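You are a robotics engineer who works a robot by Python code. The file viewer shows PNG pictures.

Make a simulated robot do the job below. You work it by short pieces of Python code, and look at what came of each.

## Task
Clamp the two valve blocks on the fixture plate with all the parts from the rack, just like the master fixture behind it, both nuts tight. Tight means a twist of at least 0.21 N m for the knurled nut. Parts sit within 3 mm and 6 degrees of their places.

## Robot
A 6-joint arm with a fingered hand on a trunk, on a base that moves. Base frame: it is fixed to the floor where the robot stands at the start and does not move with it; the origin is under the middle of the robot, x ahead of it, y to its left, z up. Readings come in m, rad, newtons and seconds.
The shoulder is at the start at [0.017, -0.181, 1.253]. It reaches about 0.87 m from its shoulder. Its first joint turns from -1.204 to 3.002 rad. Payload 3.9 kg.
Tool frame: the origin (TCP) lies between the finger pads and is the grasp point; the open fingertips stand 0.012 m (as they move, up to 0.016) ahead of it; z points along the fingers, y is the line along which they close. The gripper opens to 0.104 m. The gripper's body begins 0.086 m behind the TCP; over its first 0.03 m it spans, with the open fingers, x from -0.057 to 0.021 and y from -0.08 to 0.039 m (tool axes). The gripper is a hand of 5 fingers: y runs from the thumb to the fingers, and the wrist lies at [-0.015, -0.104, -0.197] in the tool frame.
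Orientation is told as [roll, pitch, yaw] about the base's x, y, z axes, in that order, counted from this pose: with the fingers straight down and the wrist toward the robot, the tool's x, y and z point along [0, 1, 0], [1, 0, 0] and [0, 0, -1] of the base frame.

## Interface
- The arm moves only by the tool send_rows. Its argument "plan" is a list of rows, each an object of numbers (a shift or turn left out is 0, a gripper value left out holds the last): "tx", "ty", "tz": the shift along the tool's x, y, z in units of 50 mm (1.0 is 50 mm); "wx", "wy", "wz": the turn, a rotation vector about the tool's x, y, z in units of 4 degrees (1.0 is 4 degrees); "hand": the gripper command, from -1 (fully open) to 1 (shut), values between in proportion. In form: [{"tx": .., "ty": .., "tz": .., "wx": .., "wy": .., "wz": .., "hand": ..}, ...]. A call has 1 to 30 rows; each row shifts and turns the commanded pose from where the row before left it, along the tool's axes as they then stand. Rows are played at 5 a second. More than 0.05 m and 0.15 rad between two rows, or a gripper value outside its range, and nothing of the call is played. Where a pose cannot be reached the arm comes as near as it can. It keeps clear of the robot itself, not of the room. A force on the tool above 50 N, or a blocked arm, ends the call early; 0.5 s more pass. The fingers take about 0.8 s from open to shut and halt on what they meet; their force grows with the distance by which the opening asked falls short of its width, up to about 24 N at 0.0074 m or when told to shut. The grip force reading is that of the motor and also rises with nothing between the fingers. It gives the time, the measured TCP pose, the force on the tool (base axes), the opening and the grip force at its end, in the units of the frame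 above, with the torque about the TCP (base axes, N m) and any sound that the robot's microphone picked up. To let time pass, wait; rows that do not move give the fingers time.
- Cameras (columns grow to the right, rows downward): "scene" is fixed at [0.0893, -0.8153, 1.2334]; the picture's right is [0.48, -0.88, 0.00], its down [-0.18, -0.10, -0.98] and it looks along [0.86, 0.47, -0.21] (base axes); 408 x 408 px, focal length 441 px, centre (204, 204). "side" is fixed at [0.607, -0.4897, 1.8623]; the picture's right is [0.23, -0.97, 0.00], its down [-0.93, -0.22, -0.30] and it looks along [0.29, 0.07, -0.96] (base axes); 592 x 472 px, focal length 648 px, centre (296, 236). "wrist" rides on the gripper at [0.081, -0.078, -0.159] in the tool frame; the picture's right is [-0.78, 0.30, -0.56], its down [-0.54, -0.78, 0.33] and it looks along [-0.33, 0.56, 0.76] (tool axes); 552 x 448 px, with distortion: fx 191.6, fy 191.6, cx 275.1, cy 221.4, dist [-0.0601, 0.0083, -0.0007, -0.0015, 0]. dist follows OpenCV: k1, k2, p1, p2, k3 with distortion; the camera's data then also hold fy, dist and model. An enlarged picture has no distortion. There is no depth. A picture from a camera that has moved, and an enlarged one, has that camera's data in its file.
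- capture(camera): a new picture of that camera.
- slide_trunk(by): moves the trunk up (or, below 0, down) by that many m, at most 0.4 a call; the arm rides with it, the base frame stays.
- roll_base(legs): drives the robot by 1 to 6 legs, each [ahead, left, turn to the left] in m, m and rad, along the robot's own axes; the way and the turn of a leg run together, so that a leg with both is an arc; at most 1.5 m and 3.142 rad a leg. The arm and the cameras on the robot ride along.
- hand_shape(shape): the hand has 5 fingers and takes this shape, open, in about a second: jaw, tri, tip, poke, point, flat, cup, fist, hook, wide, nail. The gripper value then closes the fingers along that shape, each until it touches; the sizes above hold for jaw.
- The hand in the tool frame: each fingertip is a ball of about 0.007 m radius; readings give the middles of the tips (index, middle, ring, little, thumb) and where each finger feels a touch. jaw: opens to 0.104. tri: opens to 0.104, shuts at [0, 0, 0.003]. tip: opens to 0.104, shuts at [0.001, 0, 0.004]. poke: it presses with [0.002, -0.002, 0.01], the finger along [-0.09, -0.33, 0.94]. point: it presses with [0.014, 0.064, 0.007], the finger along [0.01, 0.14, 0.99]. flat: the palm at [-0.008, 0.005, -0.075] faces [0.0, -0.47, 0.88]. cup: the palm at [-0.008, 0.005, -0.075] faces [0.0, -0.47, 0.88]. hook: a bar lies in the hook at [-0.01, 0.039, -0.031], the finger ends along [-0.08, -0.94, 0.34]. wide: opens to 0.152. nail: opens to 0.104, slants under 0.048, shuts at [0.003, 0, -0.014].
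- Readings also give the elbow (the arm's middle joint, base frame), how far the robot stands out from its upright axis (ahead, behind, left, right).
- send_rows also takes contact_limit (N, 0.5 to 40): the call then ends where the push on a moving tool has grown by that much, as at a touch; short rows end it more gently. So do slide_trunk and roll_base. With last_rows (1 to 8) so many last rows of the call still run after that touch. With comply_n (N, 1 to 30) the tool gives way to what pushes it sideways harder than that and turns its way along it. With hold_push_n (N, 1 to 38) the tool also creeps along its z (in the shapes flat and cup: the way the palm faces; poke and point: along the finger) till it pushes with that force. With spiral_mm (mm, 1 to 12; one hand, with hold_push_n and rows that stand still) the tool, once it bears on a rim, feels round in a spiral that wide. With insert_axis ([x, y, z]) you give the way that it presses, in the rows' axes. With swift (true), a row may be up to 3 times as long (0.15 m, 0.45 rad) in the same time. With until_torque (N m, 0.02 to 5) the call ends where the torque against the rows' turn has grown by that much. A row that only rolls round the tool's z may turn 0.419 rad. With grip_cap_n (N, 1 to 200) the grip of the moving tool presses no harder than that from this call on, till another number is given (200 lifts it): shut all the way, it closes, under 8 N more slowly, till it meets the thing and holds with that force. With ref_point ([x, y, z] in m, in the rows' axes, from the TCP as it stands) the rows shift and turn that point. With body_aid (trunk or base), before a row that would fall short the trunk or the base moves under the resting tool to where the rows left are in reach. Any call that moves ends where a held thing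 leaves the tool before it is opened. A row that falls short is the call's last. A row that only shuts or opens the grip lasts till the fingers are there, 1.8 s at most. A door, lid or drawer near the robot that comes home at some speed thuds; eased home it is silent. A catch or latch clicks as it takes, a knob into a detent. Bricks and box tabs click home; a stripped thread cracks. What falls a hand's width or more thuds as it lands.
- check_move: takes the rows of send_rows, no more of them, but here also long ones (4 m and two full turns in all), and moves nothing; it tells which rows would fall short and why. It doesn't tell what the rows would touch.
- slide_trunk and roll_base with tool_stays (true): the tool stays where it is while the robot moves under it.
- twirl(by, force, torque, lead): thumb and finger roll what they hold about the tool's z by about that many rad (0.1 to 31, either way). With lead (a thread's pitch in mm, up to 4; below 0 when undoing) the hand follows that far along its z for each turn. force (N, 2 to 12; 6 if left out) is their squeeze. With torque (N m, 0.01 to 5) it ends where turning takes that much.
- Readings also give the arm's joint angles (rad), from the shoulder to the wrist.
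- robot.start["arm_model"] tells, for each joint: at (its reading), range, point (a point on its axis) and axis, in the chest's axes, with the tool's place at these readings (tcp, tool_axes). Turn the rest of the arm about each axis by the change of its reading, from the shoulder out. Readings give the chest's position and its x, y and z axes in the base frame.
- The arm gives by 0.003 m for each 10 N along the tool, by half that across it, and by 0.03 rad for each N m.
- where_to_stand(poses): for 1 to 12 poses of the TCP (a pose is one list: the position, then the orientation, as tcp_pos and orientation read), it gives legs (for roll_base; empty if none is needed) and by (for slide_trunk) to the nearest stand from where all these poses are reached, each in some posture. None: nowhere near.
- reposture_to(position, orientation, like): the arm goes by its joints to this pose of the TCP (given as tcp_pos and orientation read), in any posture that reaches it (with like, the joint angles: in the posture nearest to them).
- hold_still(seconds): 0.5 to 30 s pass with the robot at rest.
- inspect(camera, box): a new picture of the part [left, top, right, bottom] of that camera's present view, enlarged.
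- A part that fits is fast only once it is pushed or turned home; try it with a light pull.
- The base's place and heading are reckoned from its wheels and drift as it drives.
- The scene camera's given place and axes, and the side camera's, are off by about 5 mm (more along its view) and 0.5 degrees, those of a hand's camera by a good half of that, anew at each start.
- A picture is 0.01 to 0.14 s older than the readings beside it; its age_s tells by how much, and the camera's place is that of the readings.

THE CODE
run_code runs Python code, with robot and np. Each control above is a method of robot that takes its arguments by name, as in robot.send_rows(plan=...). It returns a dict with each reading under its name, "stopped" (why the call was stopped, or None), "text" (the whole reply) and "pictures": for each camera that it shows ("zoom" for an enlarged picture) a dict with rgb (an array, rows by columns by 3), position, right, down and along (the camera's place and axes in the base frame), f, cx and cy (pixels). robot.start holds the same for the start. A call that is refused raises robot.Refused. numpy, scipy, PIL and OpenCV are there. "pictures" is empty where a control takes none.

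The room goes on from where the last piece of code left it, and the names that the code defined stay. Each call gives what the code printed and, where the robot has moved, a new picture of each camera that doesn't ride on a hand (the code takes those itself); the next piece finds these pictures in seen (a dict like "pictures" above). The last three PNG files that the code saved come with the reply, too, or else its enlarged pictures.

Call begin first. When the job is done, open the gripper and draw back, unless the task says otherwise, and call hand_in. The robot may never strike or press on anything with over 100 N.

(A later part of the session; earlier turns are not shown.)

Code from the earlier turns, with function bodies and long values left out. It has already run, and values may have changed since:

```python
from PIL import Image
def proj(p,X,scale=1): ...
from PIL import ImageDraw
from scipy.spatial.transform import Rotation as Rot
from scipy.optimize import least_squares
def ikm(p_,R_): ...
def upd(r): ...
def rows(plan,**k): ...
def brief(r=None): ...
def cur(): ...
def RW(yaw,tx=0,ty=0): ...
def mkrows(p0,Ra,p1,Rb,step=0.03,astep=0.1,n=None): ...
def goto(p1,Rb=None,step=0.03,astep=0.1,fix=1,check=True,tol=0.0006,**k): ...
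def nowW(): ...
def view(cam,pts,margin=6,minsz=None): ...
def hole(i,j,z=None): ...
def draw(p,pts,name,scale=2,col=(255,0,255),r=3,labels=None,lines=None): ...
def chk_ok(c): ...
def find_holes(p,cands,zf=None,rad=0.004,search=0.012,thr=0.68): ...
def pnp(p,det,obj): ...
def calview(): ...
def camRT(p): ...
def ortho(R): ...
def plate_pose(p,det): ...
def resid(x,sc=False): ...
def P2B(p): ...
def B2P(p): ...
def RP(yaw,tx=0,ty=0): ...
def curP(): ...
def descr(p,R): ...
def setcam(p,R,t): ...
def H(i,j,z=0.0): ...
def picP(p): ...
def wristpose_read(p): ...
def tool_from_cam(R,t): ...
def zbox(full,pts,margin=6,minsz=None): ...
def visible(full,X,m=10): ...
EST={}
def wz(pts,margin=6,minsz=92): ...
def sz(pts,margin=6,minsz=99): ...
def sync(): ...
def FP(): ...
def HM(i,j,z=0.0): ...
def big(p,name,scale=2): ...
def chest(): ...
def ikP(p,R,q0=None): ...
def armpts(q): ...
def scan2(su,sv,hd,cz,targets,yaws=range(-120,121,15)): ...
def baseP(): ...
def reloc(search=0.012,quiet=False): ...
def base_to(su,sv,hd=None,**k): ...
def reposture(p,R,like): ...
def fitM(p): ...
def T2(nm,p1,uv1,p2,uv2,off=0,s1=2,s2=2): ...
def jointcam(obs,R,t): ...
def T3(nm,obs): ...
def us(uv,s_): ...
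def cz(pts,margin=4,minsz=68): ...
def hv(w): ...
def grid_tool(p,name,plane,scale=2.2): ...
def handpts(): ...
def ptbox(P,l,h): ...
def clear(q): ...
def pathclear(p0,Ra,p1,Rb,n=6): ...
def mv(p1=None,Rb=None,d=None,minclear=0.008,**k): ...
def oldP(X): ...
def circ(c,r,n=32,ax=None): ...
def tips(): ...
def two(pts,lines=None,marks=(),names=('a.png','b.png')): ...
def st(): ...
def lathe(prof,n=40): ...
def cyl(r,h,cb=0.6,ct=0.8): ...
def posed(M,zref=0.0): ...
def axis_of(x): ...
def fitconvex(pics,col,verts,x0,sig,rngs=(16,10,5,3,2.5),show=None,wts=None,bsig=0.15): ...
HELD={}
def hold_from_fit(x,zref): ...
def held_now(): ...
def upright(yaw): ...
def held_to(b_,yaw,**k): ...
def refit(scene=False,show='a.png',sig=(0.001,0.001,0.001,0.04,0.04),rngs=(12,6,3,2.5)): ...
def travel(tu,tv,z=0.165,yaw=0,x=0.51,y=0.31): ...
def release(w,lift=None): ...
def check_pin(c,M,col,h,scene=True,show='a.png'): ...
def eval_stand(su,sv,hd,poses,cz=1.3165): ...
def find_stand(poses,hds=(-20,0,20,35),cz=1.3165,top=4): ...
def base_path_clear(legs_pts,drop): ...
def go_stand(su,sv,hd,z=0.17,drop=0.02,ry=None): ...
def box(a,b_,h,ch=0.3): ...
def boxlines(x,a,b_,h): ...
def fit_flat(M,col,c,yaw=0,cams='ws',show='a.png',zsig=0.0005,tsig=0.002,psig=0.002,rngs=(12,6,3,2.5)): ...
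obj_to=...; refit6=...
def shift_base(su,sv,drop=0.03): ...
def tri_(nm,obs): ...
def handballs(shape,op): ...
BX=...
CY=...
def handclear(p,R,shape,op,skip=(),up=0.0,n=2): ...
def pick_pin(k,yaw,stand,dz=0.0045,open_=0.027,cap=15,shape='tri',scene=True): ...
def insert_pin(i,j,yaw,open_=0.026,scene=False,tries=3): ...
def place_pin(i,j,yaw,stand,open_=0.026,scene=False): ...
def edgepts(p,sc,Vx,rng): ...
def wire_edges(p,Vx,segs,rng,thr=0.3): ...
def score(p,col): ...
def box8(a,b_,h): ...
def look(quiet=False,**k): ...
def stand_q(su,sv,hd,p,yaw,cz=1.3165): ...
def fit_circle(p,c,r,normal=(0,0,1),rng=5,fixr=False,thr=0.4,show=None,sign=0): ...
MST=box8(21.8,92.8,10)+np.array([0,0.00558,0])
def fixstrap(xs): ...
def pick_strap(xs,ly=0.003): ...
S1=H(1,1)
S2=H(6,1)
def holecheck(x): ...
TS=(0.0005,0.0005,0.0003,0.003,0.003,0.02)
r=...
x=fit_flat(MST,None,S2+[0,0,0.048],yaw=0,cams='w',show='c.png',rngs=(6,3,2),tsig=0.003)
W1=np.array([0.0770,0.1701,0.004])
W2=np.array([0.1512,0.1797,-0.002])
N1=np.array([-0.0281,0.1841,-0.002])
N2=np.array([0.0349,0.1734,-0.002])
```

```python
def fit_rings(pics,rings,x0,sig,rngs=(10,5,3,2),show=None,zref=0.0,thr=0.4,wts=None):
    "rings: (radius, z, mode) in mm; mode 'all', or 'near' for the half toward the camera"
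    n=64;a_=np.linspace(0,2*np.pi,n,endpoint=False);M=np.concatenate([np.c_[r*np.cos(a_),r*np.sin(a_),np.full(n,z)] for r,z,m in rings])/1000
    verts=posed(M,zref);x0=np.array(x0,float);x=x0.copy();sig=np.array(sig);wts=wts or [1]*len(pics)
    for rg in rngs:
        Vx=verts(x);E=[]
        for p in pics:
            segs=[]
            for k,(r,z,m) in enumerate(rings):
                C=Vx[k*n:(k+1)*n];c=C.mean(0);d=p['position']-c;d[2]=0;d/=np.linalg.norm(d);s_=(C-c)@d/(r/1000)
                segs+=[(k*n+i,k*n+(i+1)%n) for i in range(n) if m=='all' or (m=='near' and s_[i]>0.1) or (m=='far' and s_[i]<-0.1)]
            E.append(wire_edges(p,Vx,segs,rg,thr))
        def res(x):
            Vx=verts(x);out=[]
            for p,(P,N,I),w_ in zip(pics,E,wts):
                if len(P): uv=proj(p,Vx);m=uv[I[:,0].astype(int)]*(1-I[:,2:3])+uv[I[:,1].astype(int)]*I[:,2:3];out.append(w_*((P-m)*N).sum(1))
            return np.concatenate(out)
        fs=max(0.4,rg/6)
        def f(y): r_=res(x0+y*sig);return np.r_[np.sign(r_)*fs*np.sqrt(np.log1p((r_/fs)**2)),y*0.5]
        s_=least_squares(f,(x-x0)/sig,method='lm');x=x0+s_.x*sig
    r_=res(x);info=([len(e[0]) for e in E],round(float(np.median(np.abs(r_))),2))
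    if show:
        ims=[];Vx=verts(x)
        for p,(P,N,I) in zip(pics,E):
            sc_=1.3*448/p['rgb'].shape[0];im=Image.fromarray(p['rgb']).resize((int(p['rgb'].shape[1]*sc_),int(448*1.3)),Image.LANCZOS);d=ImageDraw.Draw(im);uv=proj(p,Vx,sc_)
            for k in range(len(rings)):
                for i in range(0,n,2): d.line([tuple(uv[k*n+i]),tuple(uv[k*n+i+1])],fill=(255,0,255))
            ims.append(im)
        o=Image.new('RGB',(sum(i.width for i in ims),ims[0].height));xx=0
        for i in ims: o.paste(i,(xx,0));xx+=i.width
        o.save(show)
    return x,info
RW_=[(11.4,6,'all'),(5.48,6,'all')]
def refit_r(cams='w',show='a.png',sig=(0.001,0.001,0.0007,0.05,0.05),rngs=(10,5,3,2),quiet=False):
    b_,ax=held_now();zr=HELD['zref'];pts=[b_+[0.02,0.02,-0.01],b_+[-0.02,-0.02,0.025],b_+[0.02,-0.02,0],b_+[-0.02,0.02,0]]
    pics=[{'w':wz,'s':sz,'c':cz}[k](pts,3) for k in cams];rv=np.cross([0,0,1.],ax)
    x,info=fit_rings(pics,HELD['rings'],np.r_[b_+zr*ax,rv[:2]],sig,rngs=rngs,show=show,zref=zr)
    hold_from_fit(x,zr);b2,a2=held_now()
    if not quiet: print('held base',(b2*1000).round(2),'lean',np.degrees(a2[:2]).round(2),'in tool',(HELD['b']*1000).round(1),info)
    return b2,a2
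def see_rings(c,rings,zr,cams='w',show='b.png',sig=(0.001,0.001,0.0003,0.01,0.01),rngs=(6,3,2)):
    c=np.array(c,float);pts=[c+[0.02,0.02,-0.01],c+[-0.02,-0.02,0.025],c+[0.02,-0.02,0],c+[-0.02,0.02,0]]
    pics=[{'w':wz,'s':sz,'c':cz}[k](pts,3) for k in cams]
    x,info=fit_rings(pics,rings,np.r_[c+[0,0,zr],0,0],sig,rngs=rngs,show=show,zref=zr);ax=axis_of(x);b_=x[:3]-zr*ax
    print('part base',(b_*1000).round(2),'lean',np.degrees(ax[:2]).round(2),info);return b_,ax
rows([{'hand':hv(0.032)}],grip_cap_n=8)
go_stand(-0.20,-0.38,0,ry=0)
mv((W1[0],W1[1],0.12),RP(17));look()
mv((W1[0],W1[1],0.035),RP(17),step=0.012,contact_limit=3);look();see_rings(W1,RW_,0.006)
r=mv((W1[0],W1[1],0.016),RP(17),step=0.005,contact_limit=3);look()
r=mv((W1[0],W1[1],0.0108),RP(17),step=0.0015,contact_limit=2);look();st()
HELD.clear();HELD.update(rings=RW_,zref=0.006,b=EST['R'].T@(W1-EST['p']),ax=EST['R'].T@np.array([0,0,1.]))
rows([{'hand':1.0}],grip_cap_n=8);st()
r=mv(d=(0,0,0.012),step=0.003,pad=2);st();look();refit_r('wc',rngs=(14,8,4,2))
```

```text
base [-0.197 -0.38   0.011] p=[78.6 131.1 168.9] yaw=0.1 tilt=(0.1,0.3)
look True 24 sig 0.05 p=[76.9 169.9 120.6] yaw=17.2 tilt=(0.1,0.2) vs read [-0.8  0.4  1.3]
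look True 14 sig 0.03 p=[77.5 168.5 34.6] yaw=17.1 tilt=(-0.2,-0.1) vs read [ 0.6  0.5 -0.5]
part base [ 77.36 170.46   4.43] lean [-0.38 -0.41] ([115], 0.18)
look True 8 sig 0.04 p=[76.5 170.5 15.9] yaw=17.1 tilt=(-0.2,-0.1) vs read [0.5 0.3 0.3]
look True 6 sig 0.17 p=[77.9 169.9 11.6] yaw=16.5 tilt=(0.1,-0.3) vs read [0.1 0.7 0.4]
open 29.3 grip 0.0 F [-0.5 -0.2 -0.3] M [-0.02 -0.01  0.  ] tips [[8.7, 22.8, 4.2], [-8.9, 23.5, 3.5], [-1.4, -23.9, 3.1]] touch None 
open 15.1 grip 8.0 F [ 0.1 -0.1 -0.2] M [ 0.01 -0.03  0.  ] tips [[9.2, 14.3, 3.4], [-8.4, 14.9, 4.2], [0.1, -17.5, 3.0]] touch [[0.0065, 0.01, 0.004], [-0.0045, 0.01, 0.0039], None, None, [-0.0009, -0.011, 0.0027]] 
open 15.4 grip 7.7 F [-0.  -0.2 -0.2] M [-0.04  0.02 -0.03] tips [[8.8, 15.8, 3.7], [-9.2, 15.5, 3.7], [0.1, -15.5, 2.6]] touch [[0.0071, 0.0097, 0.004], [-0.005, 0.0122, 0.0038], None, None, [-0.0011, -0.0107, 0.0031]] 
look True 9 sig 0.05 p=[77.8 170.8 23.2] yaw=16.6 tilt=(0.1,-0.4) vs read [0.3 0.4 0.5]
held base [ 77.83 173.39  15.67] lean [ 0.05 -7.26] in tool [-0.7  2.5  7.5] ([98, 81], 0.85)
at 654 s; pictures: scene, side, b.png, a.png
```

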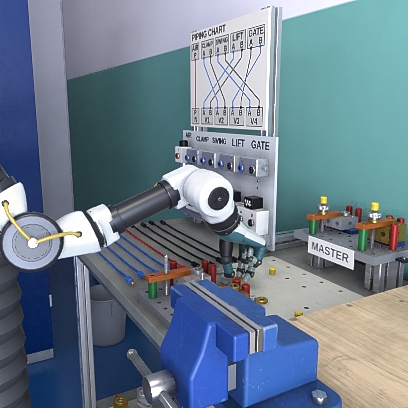

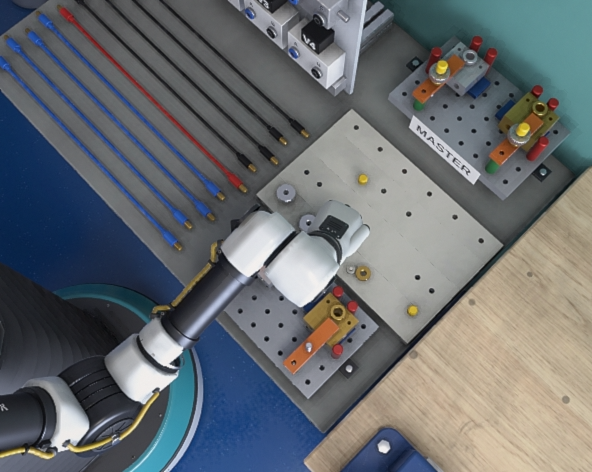

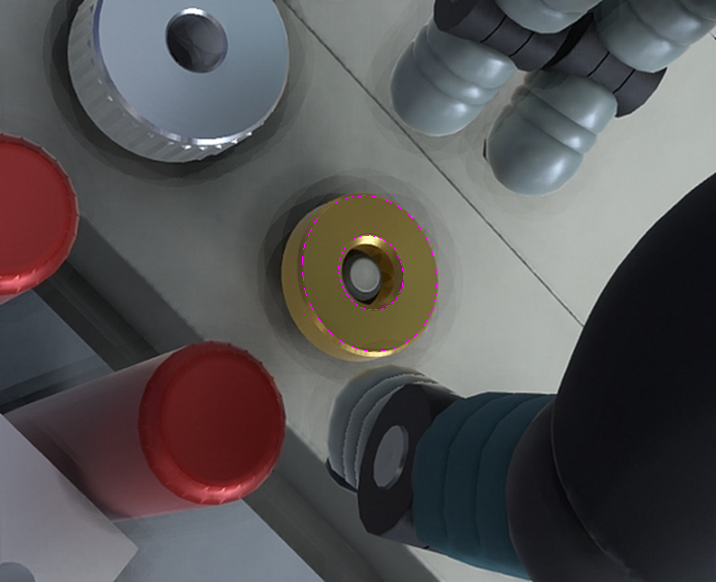

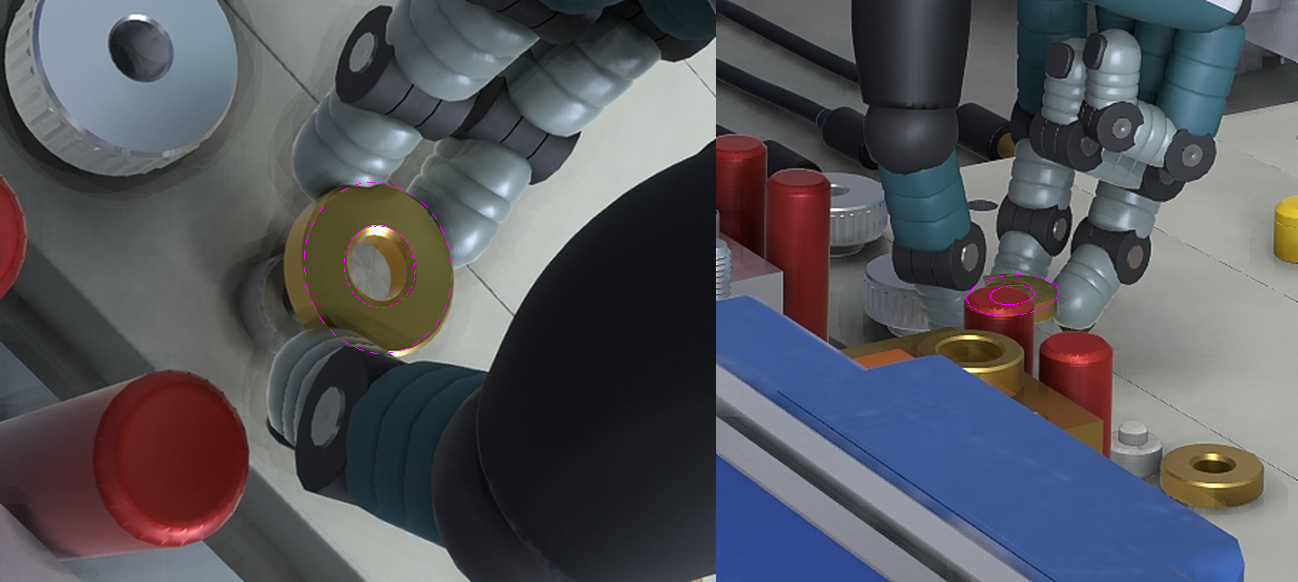

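```python
CY.pop('w1');CY['peg1']=(0.077,0.170,0.007,0.008)
refit_r('w',rngs=(6,3,2))
mv(d=(0,0,0.07),step=0.012);look();st();refit_r('w',rngs=(8,4,2));refit_r('wc',rngs=(6,3,2))
```

```text
held base [ 77.84 172.15  16.88] lean [-3.33  0.34] in tool [-0.4  1.3  6.3] ([116], 0.14)
look True 24 sig 0.04 p=[77.9 171.1 94.2] yaw=16.6 tilt=(0.5,-0.0) vs read [ 0.3 -0.5 -0.8]
open 14.7 grip 8.2 F [ 0.2 -0.7 -0.3] M [-0.01 -0.02  0.03] tips [[9.3, 14.6, 5.4], [-9.2, 15.5, 3.7], [0.1, -15.5, 2.6]] touch [[0.0068, 0.011, 0.005], [-0.0062, 0.0112, 0.0043], None, None, [-0.0011, -0.0108, 0.0031]] 
held base [ 78.27 172.12  88.02] lean [-4.57  1.01] in tool [-0.6  0.9  6.1] ([119], 0.21)
held base [ 78.23 172.16  88.08] lean [-4.36  0.94] in tool [-0.6  0.9  6.1] ([118, 112], 0.25)
at 655 s; pictures: scene, side, a.png
```

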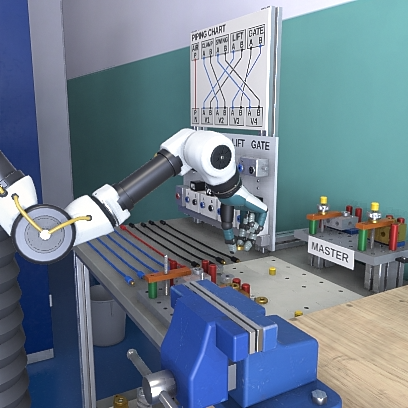

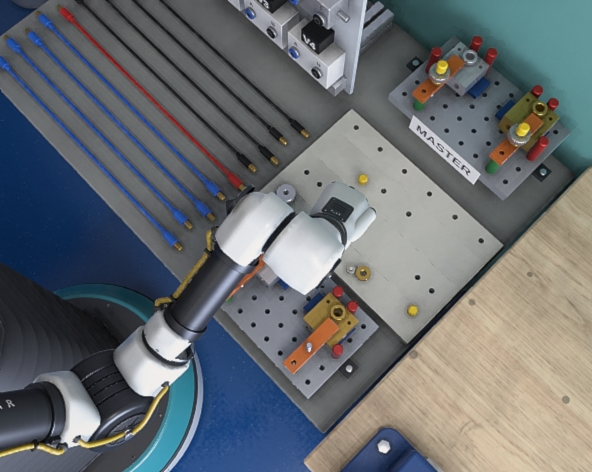

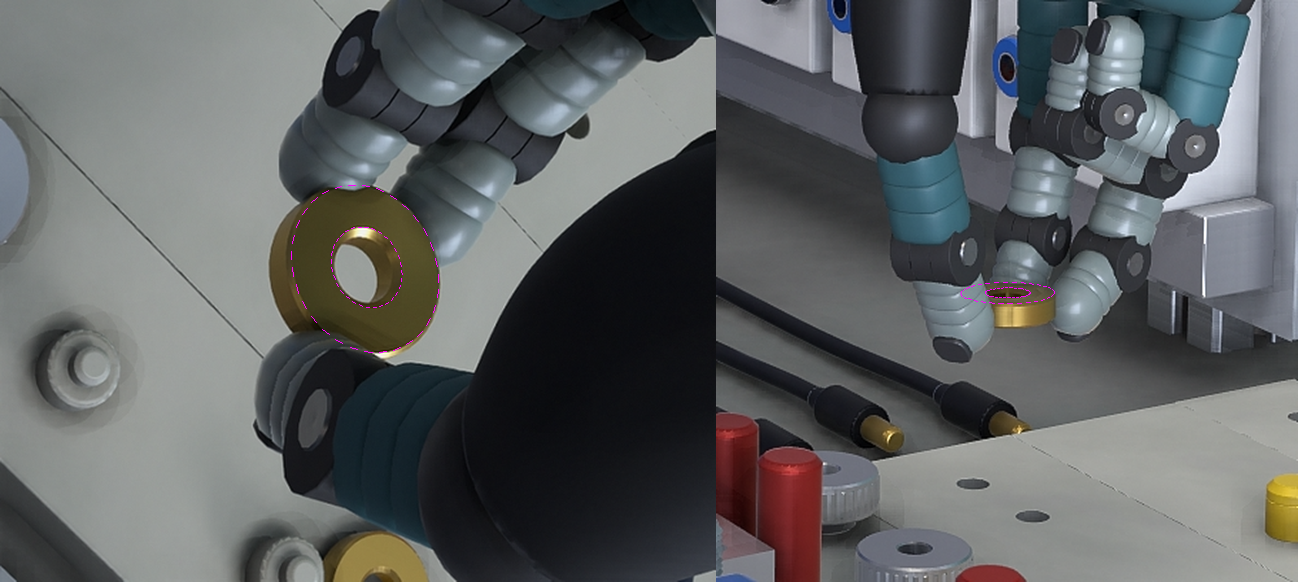

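```python
def put_washer(S_,top,seat,yaw,cams='w',open_=0.031,stop_above=0.002):
    held_to(S_+[0,0,top+0.035],yaw,step=0.02);look();refit_r(cams,rngs=(14,8,4,2))
    held_to(S_+[0,0,top+0.008],yaw,step=0.01);look(quiet=True);b_,ax=refit_r(cams)
    for k in range(4):
        if k and np.hypot(*(b_-S_)[:2])<0.0008 and np.degrees(np.hypot(*ax[:2]))<1.5: break
        e=(S_-b_)*0.3;held_to(S_+[-e[0],-e[1],top+0.003],yaw);look(quiet=True);b_,ax=refit_r(cams)
    r=mv(d=np.r_[0.6*(S_-b_)[:2],top-b_[2]],step=0.0015,contact_limit=1.5)
    if not r['stopped']: r=mv(d=(0,0,-0.010),step=0.0015,contact_limit=2)
    st();look();b_,ax=refit_r(cams)
    if b_[2]>top-0.006: raise RuntimeError('not on the stud')
    r=mv(d=np.r_[0.5*(S_-b_)[:2],seat+stop_above-b_[2]],step=0.003,contact_limit=2.5);st();look();b_,ax=refit_r(cams)
    return b_,ax
go_stand(-0.29,-0.47,0,drop=0.015,ry=-40)
put_washer(S1,0.082,0.046,-85)
```

```text
base [-0.292 -0.467 -0.196] p=[-10.9 40.4 170.3] yaw=-39.8 tilt=(0.1,0.2)
look True 9 sig 0.20 p=[29.2 30.8 123.0] yaw=-85.2 tilt=(-1.8,3.6) vs read [ 1.5 -0.1 -0.4]
held base [ 29.67  30.71 117.06] lean [-0.46 -4.08] in tool [-0.5  0.3  6. ] ([123], 0.16)
held base [30.18 29.78 89.66] lean [ 0.19 -0.16] in tool [-0.4  0.4  6.1] ([126], 0.21)
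held base [29.3  29.44 85.44] lean [ 0.16 -0.15] in tool [-0.4  0.3  6. ] ([124], 0.23)
held base [29.89 30.44 84.54] lean [-0.35  0.22] in tool [-0.4  0.4  6.1] ([123], 0.2)
open 14.9 grip 5.9 F [-0.2  0.6 -0.4] M [ 0.03 -0.01 -0.01] tips [[8.7, 14.1, 4.3], [-8.0, 14.8, 3.5], [-1.1, -17.8, 2.6]] touch [[0.0068, 0.0088, 0.0041], [-0.0051, 0.0108, 0.004], None, None, [-0.0015, -0.0114, 0.0028]] 
look True 9 sig 0.12 p=[29.8 30.6 78.5] yaw=-84.9 tilt=(-1.2,-0.6) vs read [ 0.9 -0.   0.6]
held base [30.14 30.15 72.29] lean [-0.64 -0.31] in tool [-0.4  0.2  6.2] ([110], 0.21)
STOPPED: stopped in row 9: the force on the tool changed by as much as was asked; the commanded pose now lies on the row's line, as far along as the tool got p=[29.4 30.4 55.7] yaw=-84.8 tilt=(-1.1,-0.5) F [0.5 0.4 1.7]
open 13.9 grip 7.3 F [0.5 0.4 1.7] M [-0.02 -0.04 -0.01] tips [[8.6, 14.0, 5.6], [-8.6, 15.2, 4.3], [0.6, -17.2, 2.5]] touch [[0.0062, 0.0098, 0.005], [-0.0056, 0.0111, 0.0035], None, None, [-0.0006, -0.0113, 0.0028]] 
look True 8 sig 0.09 p=[29.7 30.2 55.9] yaw=-84.9 tilt=(-1.2,-0.6) vs read [ 0.8 -0.6  1.2]
held base [30.42 29.61 49.52] lean [-0.72  2.41] in tool [-0.6  0.6  6.4] ([111], 0.21)
at 671 s; pictures: scene, side, a.png
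```

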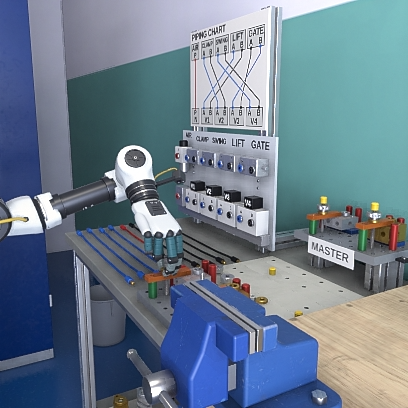

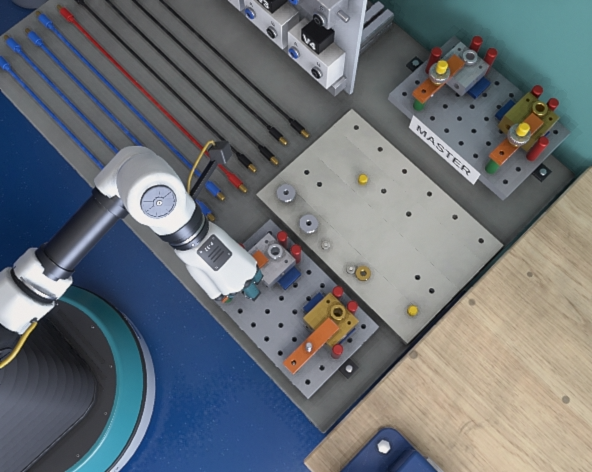

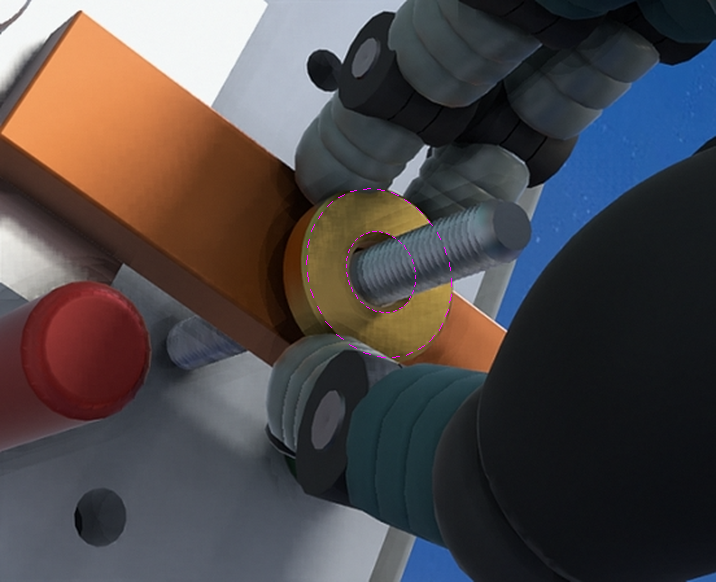

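```python
release(0.031)
mv(d=(0,0,0.055),step=0.01,contact_limit=4);look()
see_rings(S1+[0,0,0.046],RW_,0.006,cams='wc',show='c.png',sig=(0.001,0.001,0.001,0.03,0.03))
mv(d=(0,0,0.055))
upd(robot.hand_shape(shape='nail'));rows([{'hand':hv(0.034)}],grip_cap_n=5);st()
print(find_stand([(W2+[0,0,-0.006],50),(W2+[0,0,0.12],50)],hds=(0,15,30)))
_hb=handballs
def handballs(shape,op):
    if shape!='nail': return _hb(shape,op)
    B=_hb('tip',op);h=op/2+7;e=(op-28)/2
    N=np.array([(2,-h-1,-14.5,7.5),(2,-h-11,-15.5,7.5),(1,-44-e,-17,8.5),(1,-45-0.8*e,-33,9),(0,-46-0.6*e,-51,11),(0,-38-0.3*e,-66,15),(0,-31,-80,15),(2,h,-13.5,7.5),(4,37+e,-17,7.5),(7,44+0.8*e,-28,8),(10,51+0.6*e,-39,8.5),(12,43+0.3*e,-58,8.5),(13,33,-78,9.5)])/1000
    return np.r_[N,B[13:]]
print([(y,handclear((W2[0],W2[1],-0.008),RP(y),'nail',34,skip=('w2',),up=0.06,n=2)) for y in (30,45,55,65)])
```

```text
open 30.7 grip 0.0 F [-0.  -0.1  0.3] M [0.01 0.02 0.  ] tips [[9.2, 22.2, 4.5], [-9.4, 23.1, 4.3], [0.1, -22.8, 2.8]] touch None 
look True 10 sig 0.15 p=[29.8 29.5 110.3] yaw=-84.9 tilt=(-1.2,-0.5) vs read [ 1.  -0.2  1.8]
part base [30.22 29.66 45.83] lean [-0.2  -0.08] ([105, 122], 0.27)
open 33.9 grip 0.0 F [ 0.1 -0.1 -0. ] M [ 0.01 -0.01 -0.02] tips [[1.3, 24.1, -13.1], [-9.1, -4.0, -47.5], [2.1, -24.3, -15.3]] touch None 
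[(0.435, -0.15, -0.398, 15.0, 0.54, 0.053), (0.429, -0.165, -0.357, 15.0, 0.66, 0.049), (0.398, -0.209, -0.357, 0.0, 0.4, 0.057), (0.384, -0.209, -0.36, 0.0, 0.38, 0.057)]
[(30, [(-0.1, 'red64', 4), (10.3, 'red54', 5)]), (45, [(7.4, 'red64', 4), (10.7, 'peg', 7)]), (55, [(7.4, 'peg', 7), (14.6, 'red64', 5)]), (65, [(4.0, 'peg', 7), (20.8, 'red64', 5)])]
at 679 s; pictures: scene, side, c.png
```

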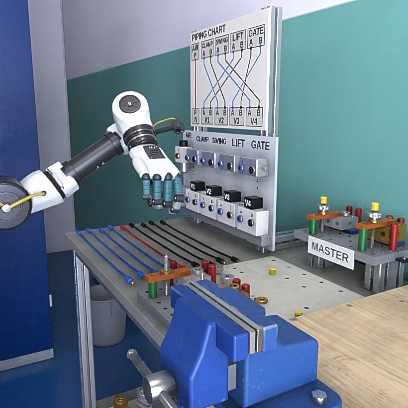

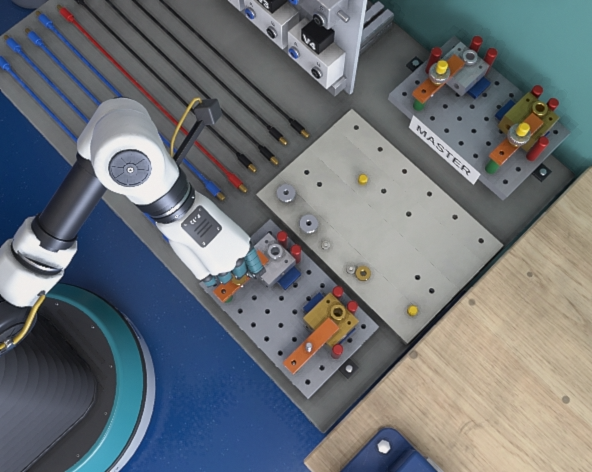

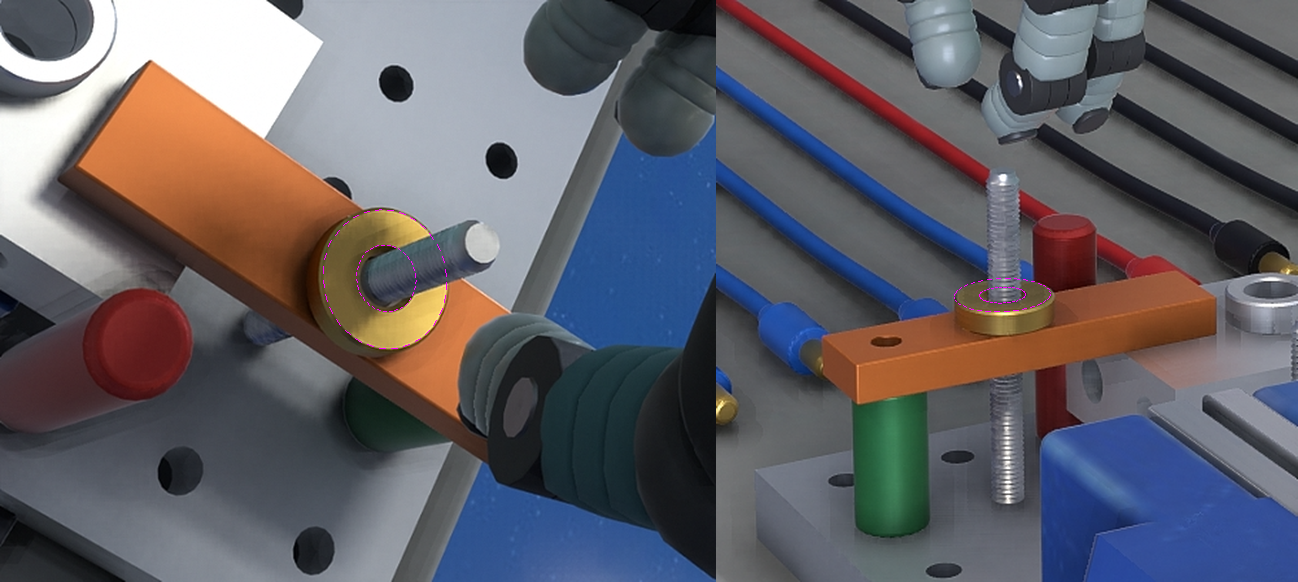

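```python
go_stand(-0.15,-0.39,15,ry=0)
Rw=RP(50);off=Rw@np.array([0.0025,-0.0003,0]);g_=W2-off
mv((g_[0],g_[1],0.11),Rw);look()
mv((g_[0],g_[1],0.015),Rw,step=0.012,contact_limit=3);look();b_,ax=see_rings(W2,RW_,0.006)
r=mv((g_[0],g_[1],-0.001),Rw,step=0.004,contact_limit=2);look();st()
pp=wz([W2+[0.03,0.03,0],W2-[0.03,0.03,0],W2+[0.03,-0.03,0.02],W2+[-0.03,0.03,0.02]]);draw(pp,tips(),'a.png',1.6)
pp=cz([W2+[0.04,0.04,0],W2-[0.04,0.04,0]]);big(pp,'c.png',2)
```

```text
base [-0.295 -0.471 15.022] p=[-153.5 97.8 169.3] yaw=14.7 tilt=(-0.1,0.2)
base [-0.148 -0.389 14.793] p=[-7.8 178.2 169.3] yaw=14.7 tilt=(-0.1,0.3)
look True 16 sig 0.06 p=[151.7 181.1 110.3] yaw=49.8 tilt=(-0.1,-0.0) vs read [-1.  -1.1 -0. ]
look True 11 sig 0.03 p=[152.9 182.1 14.0] yaw=50.3 tilt=(-0.1,0.2) vs read [-1.5 -1.3  0.6]
part base [151.34 179.94  -2.11] lean [-0.15  0.24] ([105], 0.19)
look False 4 sig 9.00 p=[152.6 180.7 -0.5] yaw=50.0 tilt=(-0.1,-0.2) vs read [0. 0. 0.]
open 34.2 grip 0.0 F [-0.4  0.1 -0.1] M [-0.02  0.03  0.  ] tips [[2.3, 24.0, -13.9], [-9.1, -4.0, -47.5], [2.1, -24.3, -15.3]] touch None
at 695 s; pictures: scene, side, b.png, a.png, c.png
```

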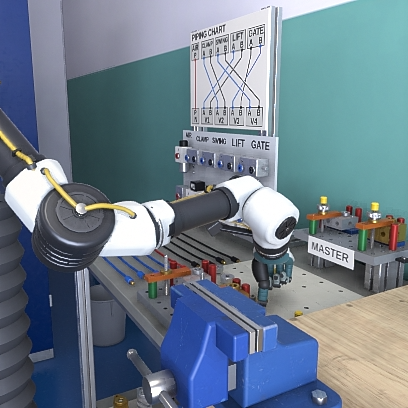

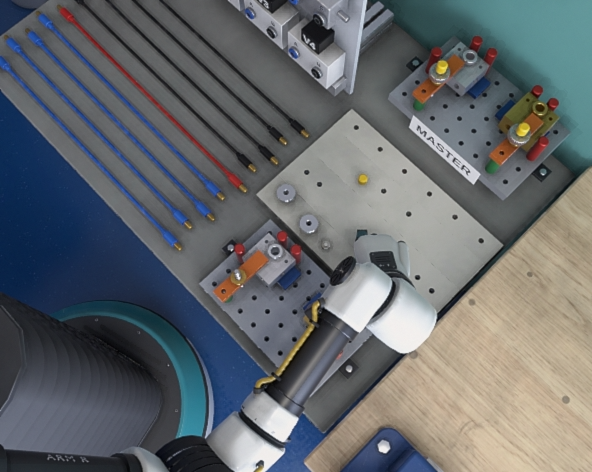

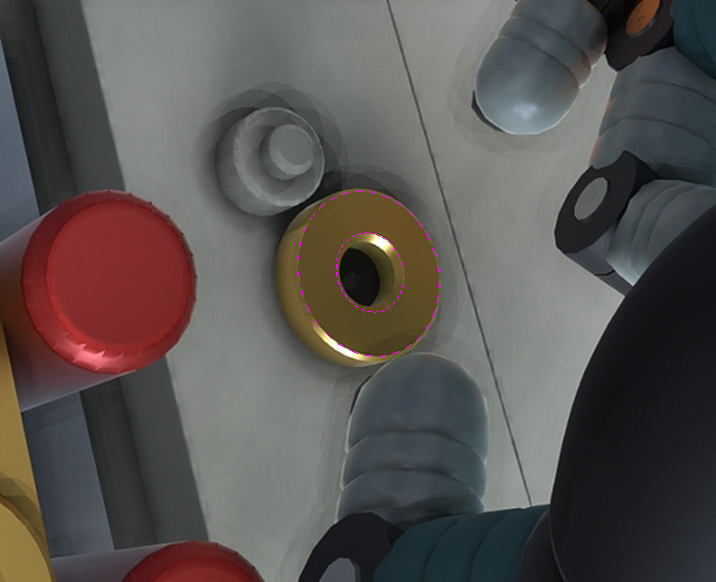

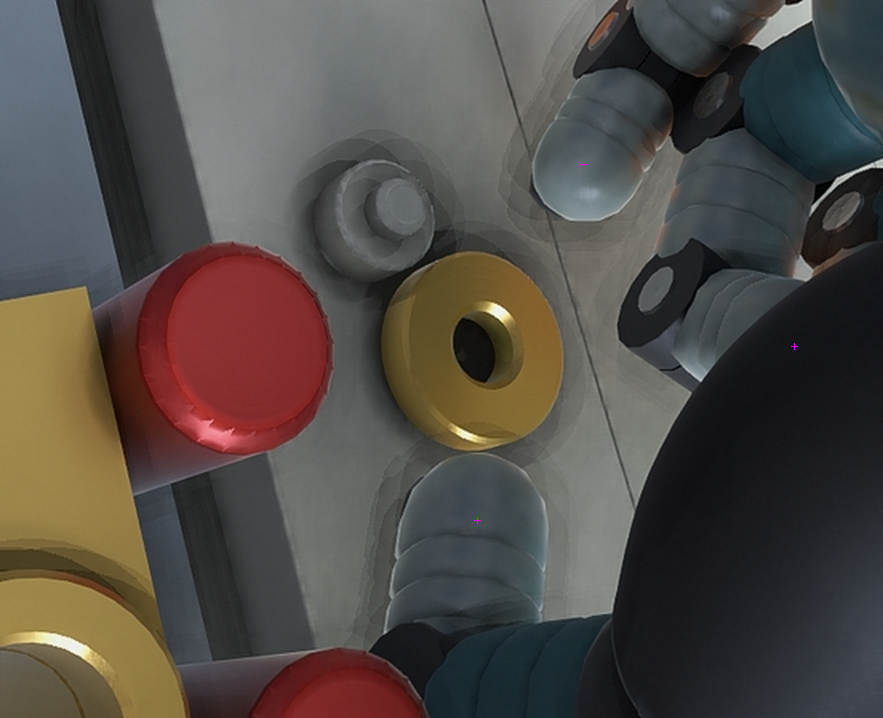

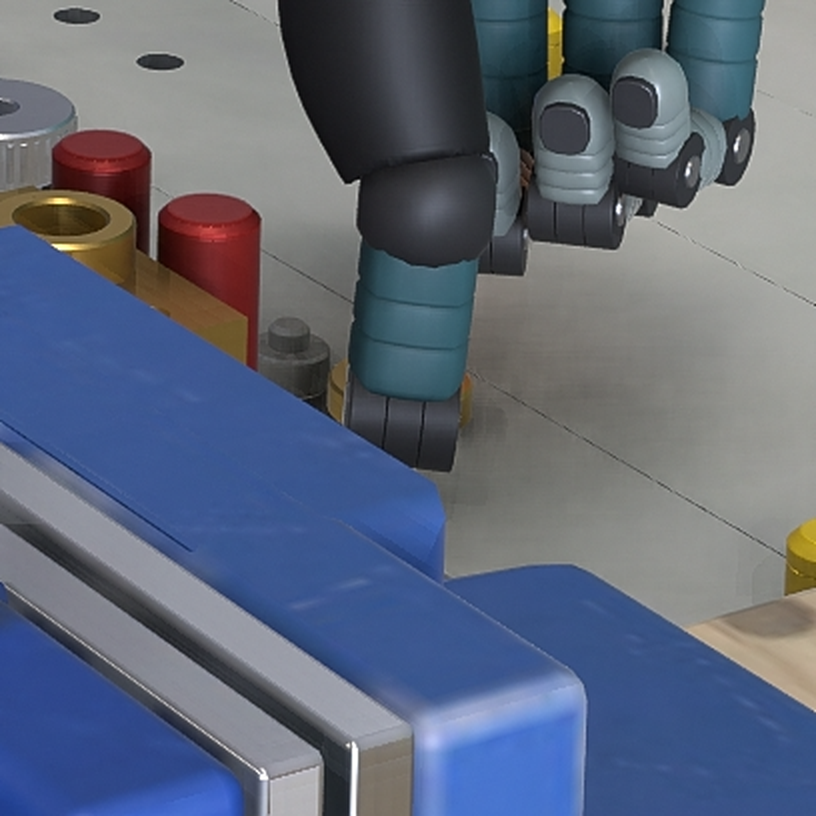

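```python
r=mv((g_[0],g_[1],-0.0095),Rw,step=0.0015,contact_limit=2);st()
r=rows([{'tx':0.0}]*3,hold_push_n=3);sync();st();print(r['stopped'],descr(*curP()))
r=rows([{'hand':1.0}]+[{'tx':0.0}]*3,hold_push_n=3,grip_cap_n=5);sync();st();print(r['stopped'],descr(*curP()))
HELD.clear();HELD.update(rings=RW_,zref=0.006,b=EST['R'].T@(W2-EST['p']),ax=EST['R'].T@np.array([0,0,1.]))
r=mv(d=(0,0,0.024),step=0.008,pad=1);st();look();refit_r('w',rngs=(20,12,6,3,2),sig=(0.002,0.002,0.001,0.1,0.1))
```

```text
open 34.3 grip 0.1 F [-0.4  0.3  1.1] M [-0.04  0.02  0.  ] tips [[2.3, 24.0, -13.9], [-9.1, -4.0, -47.5], [2.1, -24.3, -15.3]] touch [[0.0061, 0.0199, -0.0072], None, None, None, None] 
open 34.5 grip 0.1 F [-0.3  0.7  2.7] M [0.04 0.05 0.  ] tips [[2.3, 24.0, -13.9], [-9.1, -4.0, -47.5], [2.1, -24.3, -15.3]] touch [[0.0061, 0.0196, -0.0067], None, None, None, None] 
None p=[153.4 183.2 -8.6] yaw=49.9 tilt=(0.2,-0.1)
open 18.6 grip 5.4 F [0.7 0.3 3.4] M [-0.01  0.01  0.02] tips [[3.2, 16.2, -14.4], [-9.0, -3.3, -56.0], [3.3, -18.3, -15.4]] touch [[0.0046, 0.0119, -0.0098], None, None, None, [0.0015, -0.0121, -0.0119]] 
None p=[153.5 182.2 -8.6] yaw=49.9 tilt=(0.2,-0.1)
open 17.1 grip 5.0 F [-0.   0.4 -0.7] M [-0.    0.02  0.02] tips [[3.1, 15.5, -14.5], [-8.7, -2.3, -57.1], [2.2, -18.1, -14.3]] touch [[0.0027, 0.0115, -0.0079], None, None, None, [0.0025, -0.0124, -0.0076]] 
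look True 9 sig 0.06 p=[153.3 182.6 14.1] yaw=49.8 tilt=(0.4,-0.3) vs read [-1.5 -0.   0.2]
held base [151.93 181.83  20.27] lean [-11.78   3.54] in tool [ 1.4  0.5 -6.2] ([43], 0.63)
at 700 s; pictures: scene, side, a.png
```

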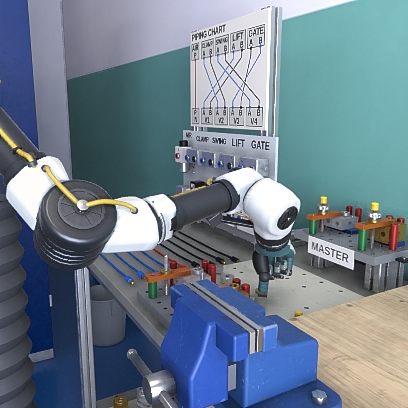

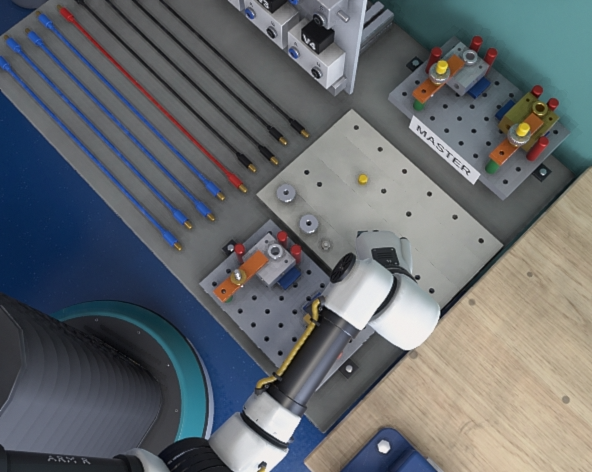

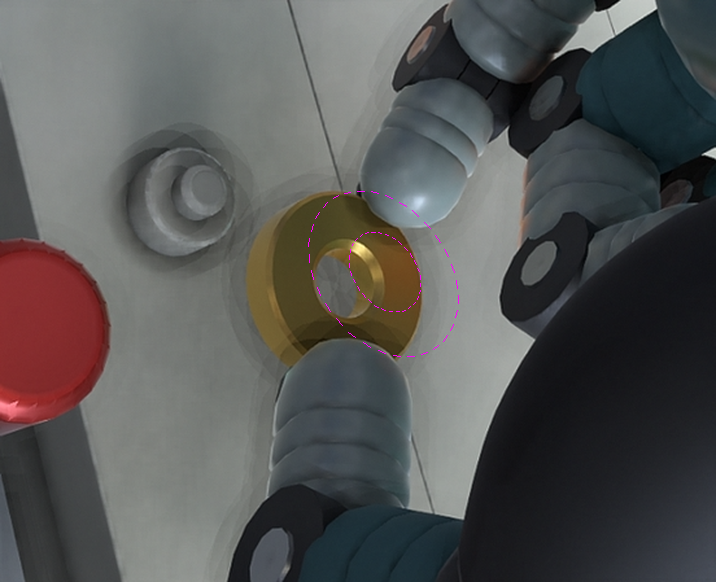

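```python
pp=wz([EST['p']+[0.02,0.02,-0.005],EST['p']+[-0.02,-0.02,0.03],EST['p']+[0.02,-0.02,0],EST['p']+[-0.02,0.02,0]],3)
best=None
for dx in (0.002,0.004,0.006):
  for dz in (-0.005,-0.002,0.0):
    HELD.update(b=np.array([dx,-0.0005,dz]),ax=np.array([0,0,-1.]));b_,ax=held_now()
    x,info=fit_rings([pp],RW_,np.r_[b_+0.006*ax,0,0],(0.002,0.002,0.002,0.1,0.1),rngs=(10,6,3,2),zref=0.006)
    sc=info[0][0]/(0.2+info[1])
    if best is None or sc>best[0]: best=(sc,x,info)
print(best);hold_from_fit(best[1],0.006);refit_r('w',rngs=(3,2));
pp=cz([EST['p']+[0.03,0.03,0],EST['p']-[0.03,0.03,0]]);big(pp,'c.png',2);st()
```

```text
(361.2903225806452, array([ 0.1506,  0.1784,  0.0231,  0.0008, -0.0072]), ([112], 0.11))
held base [150.63 178.3   17.32] lean [-0.47 -0.01] in tool [ 4.9 -0.8 -3.3] ([110], 0.1)
open 17.1 grip 5.0 F [-0.   0.4 -0.7] M [-0.    0.02  0.02] tips [[3.1, 15.5, -14.5], [-8.7, -2.3, -57.1], [2.2, -18.1, -14.3]] touch [[0.0027, 0.0115, -0.0079], None, None, None, [0.0025, -0.0124, -0.0076]]
at 700 s; pictures: a.png, c.png
```

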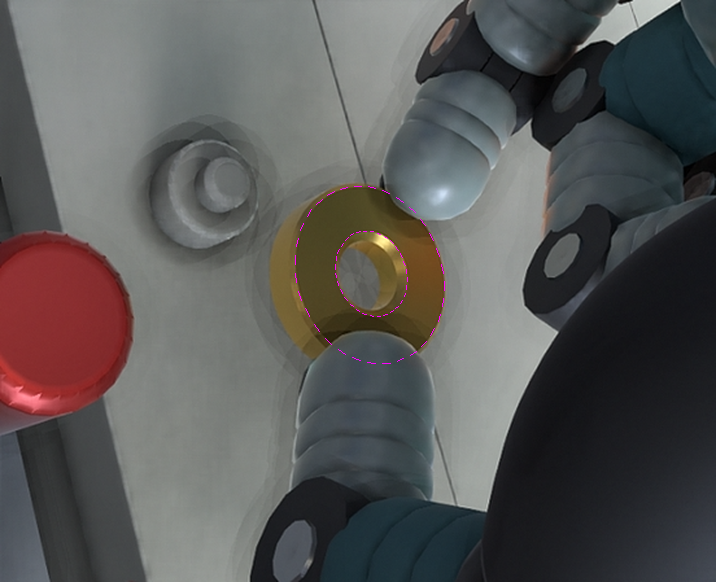

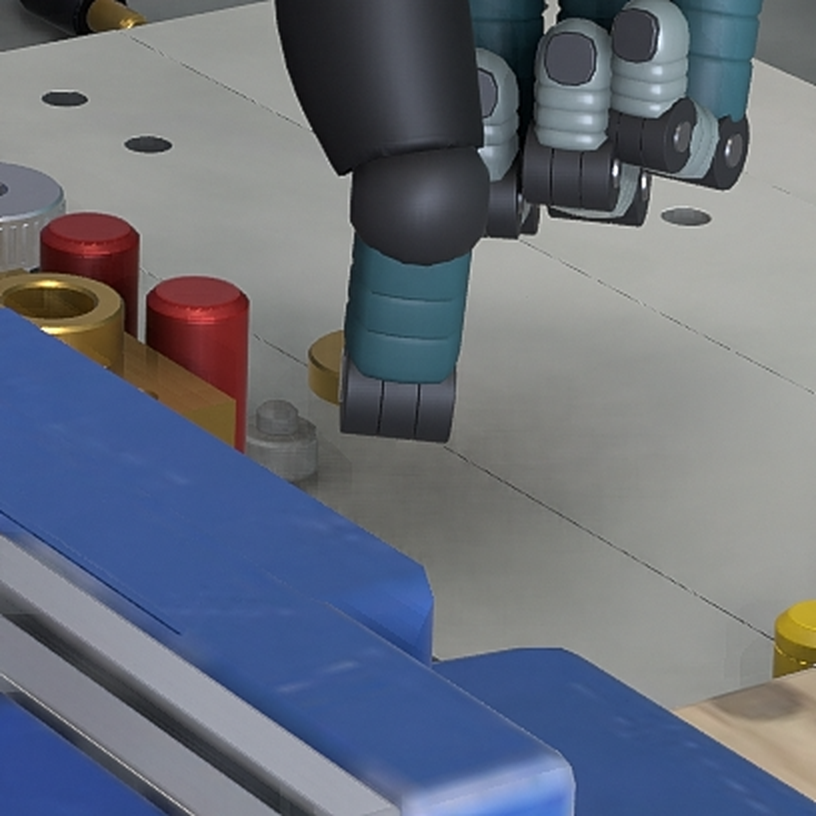

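```python
PG=np.array([0.1332,0.1701,0.004]);CY.pop('w2')
o=fit_circle(wz([PG+[0.015,0.015,0],PG-[0.015,0.015,0]]),PG+[0,0,0.004],0.0024,rng=5);print(o)
R_=upright(55);print([(y,handclear(PG-upright(y)@HELD['b'],upright(y),'nail',32,skip=('peg',),up=0.03,n=2)) for y in (45,50,55,60,70)])
held_to(PG+[0,0,0.013],55,step=0.006);look();b_,ax=refit_r('w')
held_to(PG+[0,0,0.006],55,step=0.003);look();b_,ax=refit_r('w')
```

```text
(array([0.1332, 0.1703, 0.008 ]), np.float64(0.0034878682316781965), 62, 0.11391600246766656)
[(45, [(4.3, 'red64', 4), (9.6, 'red54', 4)]), (50, [(6.4, 'red64', 4), (12.8, 'red54', 5)]), (55, [(9.2, 'red64', 4), (15.9, 'red54', 5)]), (60, [(12.5, 'red64', 4), (17.9, 'peg1', 8)]), (70, [(12.1, 'peg1', 8), (20.0, 'red64', 4)])]
look True 13 sig 0.04 p=[134.9 174.0 14.6] yaw=55.1 tilt=(0.0,0.4) vs read [-0.5  0.4  0.5]
held base [132.67 169.56  17.78] lean [0.17 0.04] in tool [ 4.9 -0.7 -3.1] ([111], 0.14)
look True 11 sig 0.15 p=[135.0 174.4 6.4] yaw=55.0 tilt=(-0.1,0.6) vs read [-2.2 -0.1  0.7]
held base [132.83 170.13   9.41] lean [-0.12  0.45] in tool [ 4.8 -0.7 -3. ] ([111], 0.16)
at 702 s; pictures: scene, side, a.png
```

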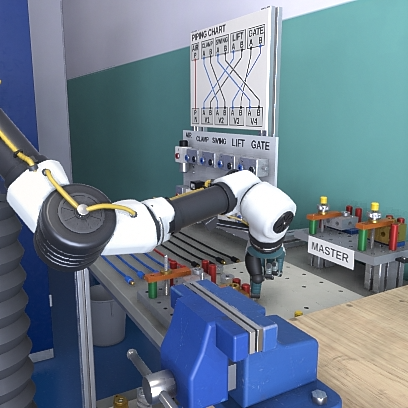

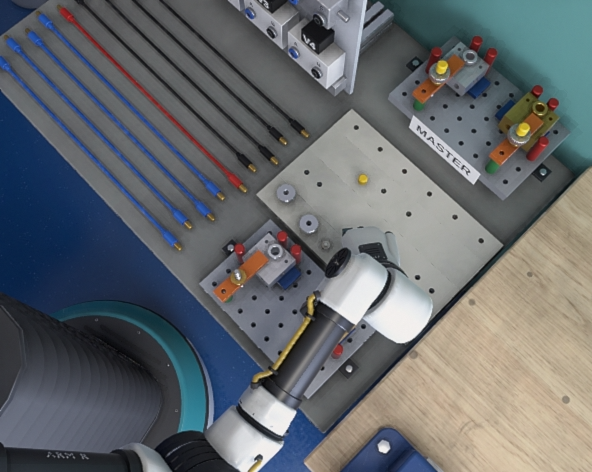

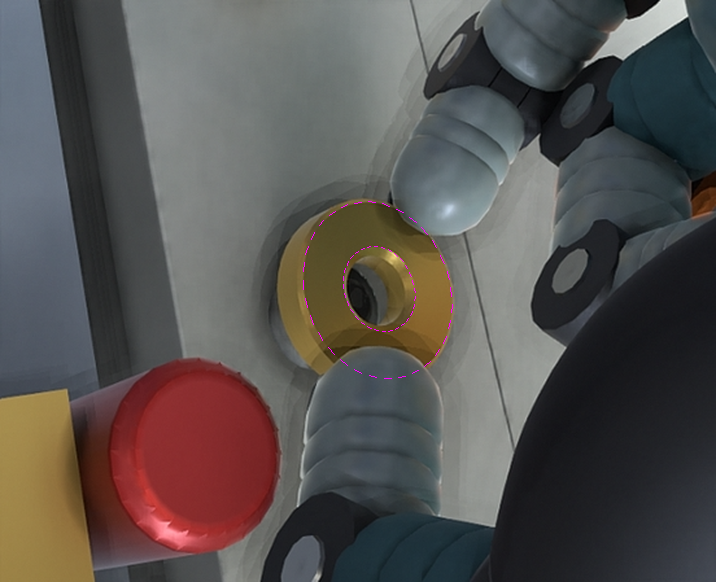

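```python
r=mv(d=(0.0002,0,-0.006),step=0.0015,contact_limit=1.5);st();look();b_,ax=refit_r('w')
if b_[2]<0.0055:
    release(0.033)
    mv(d=(0,0,0.04),step=0.008);look()
    bW,ax=see_rings(PG,RW_,0.006,sig=(0.001,0.001,0.001,0.03,0.03),show='c.png')
    mv(d=(0,0,0.07))
    upd(robot.hand_shape(shape='tri'));rows([{'hand':hv(0.032)}],grip_cap_n=8)
    print([(y,handclear((PG[0],PG[1],0.0107),RP(y),'tri',32,skip=('peg',),up=0.06,n=1)[0][:2]) for y in (-45,-30,-15,0,15,45,60,70)])
```

```text
STOPPED: stopped in row 5: the force on the tool changed by as much as was asked; the commanded pose now lies on the row's line, as far along as the tool got p=[137.5 175.7 0.9] yaw=55.2 tilt=(-0.1,0.5) F [-0.2  0.6 -0.3]
open 17.1 grip 5.3 F [-0.2  0.6 -0.3] M [ 0.03  0.01 -0.01] tips [[3.1, 15.5, -14.5], [-8.7, -2.3, -57.1], [2.2, -18.1, -14.3]] touch [[0.0034, 0.0105, -0.0079], None, None, None, [0.0019, -0.0118, -0.0077]] 
look True 11 sig 0.15 p=[136.2 175.3 1.8] yaw=55.0 tilt=(-0.1,0.5) vs read [0.1 0.6 0.3]
held base [133.95 171.19   4.48] lean [-1.29  1.58] in tool [ 4.6 -0.5 -2.7] ([108], 0.19)
open 32.4 grip 0.1 F [ 0.  -0.1 -0.2] M [0.03 0.02 0.01] tips [[2.1, 22.6, -14.3], [-9.0, -4.5, -47.9], [1.8, -25.1, -14.6]] touch None 
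look True 16 sig 0.04 p=[135.0 174.9 41.8] yaw=55.1 tilt=(-0.0,0.4) vs read [-0.8 -0.5 -0.7]
part base [133.83 170.9    4.72] lean [-0.17 -0.31] ([113], 0.15)
[(-45, (4.9, 'red54')), (-30, (14.0, 'red54')), (-15, (10.9, 'red54')), (0, (1.6, 'red54')), (15, (-4.1, 'red54')), (45, (6.3, 'red54')), (60, (14.5, 'red64')), (70, (13.9, 'peg1'))]
at 711 s; pictures: scene, side, a.png, c.png
```

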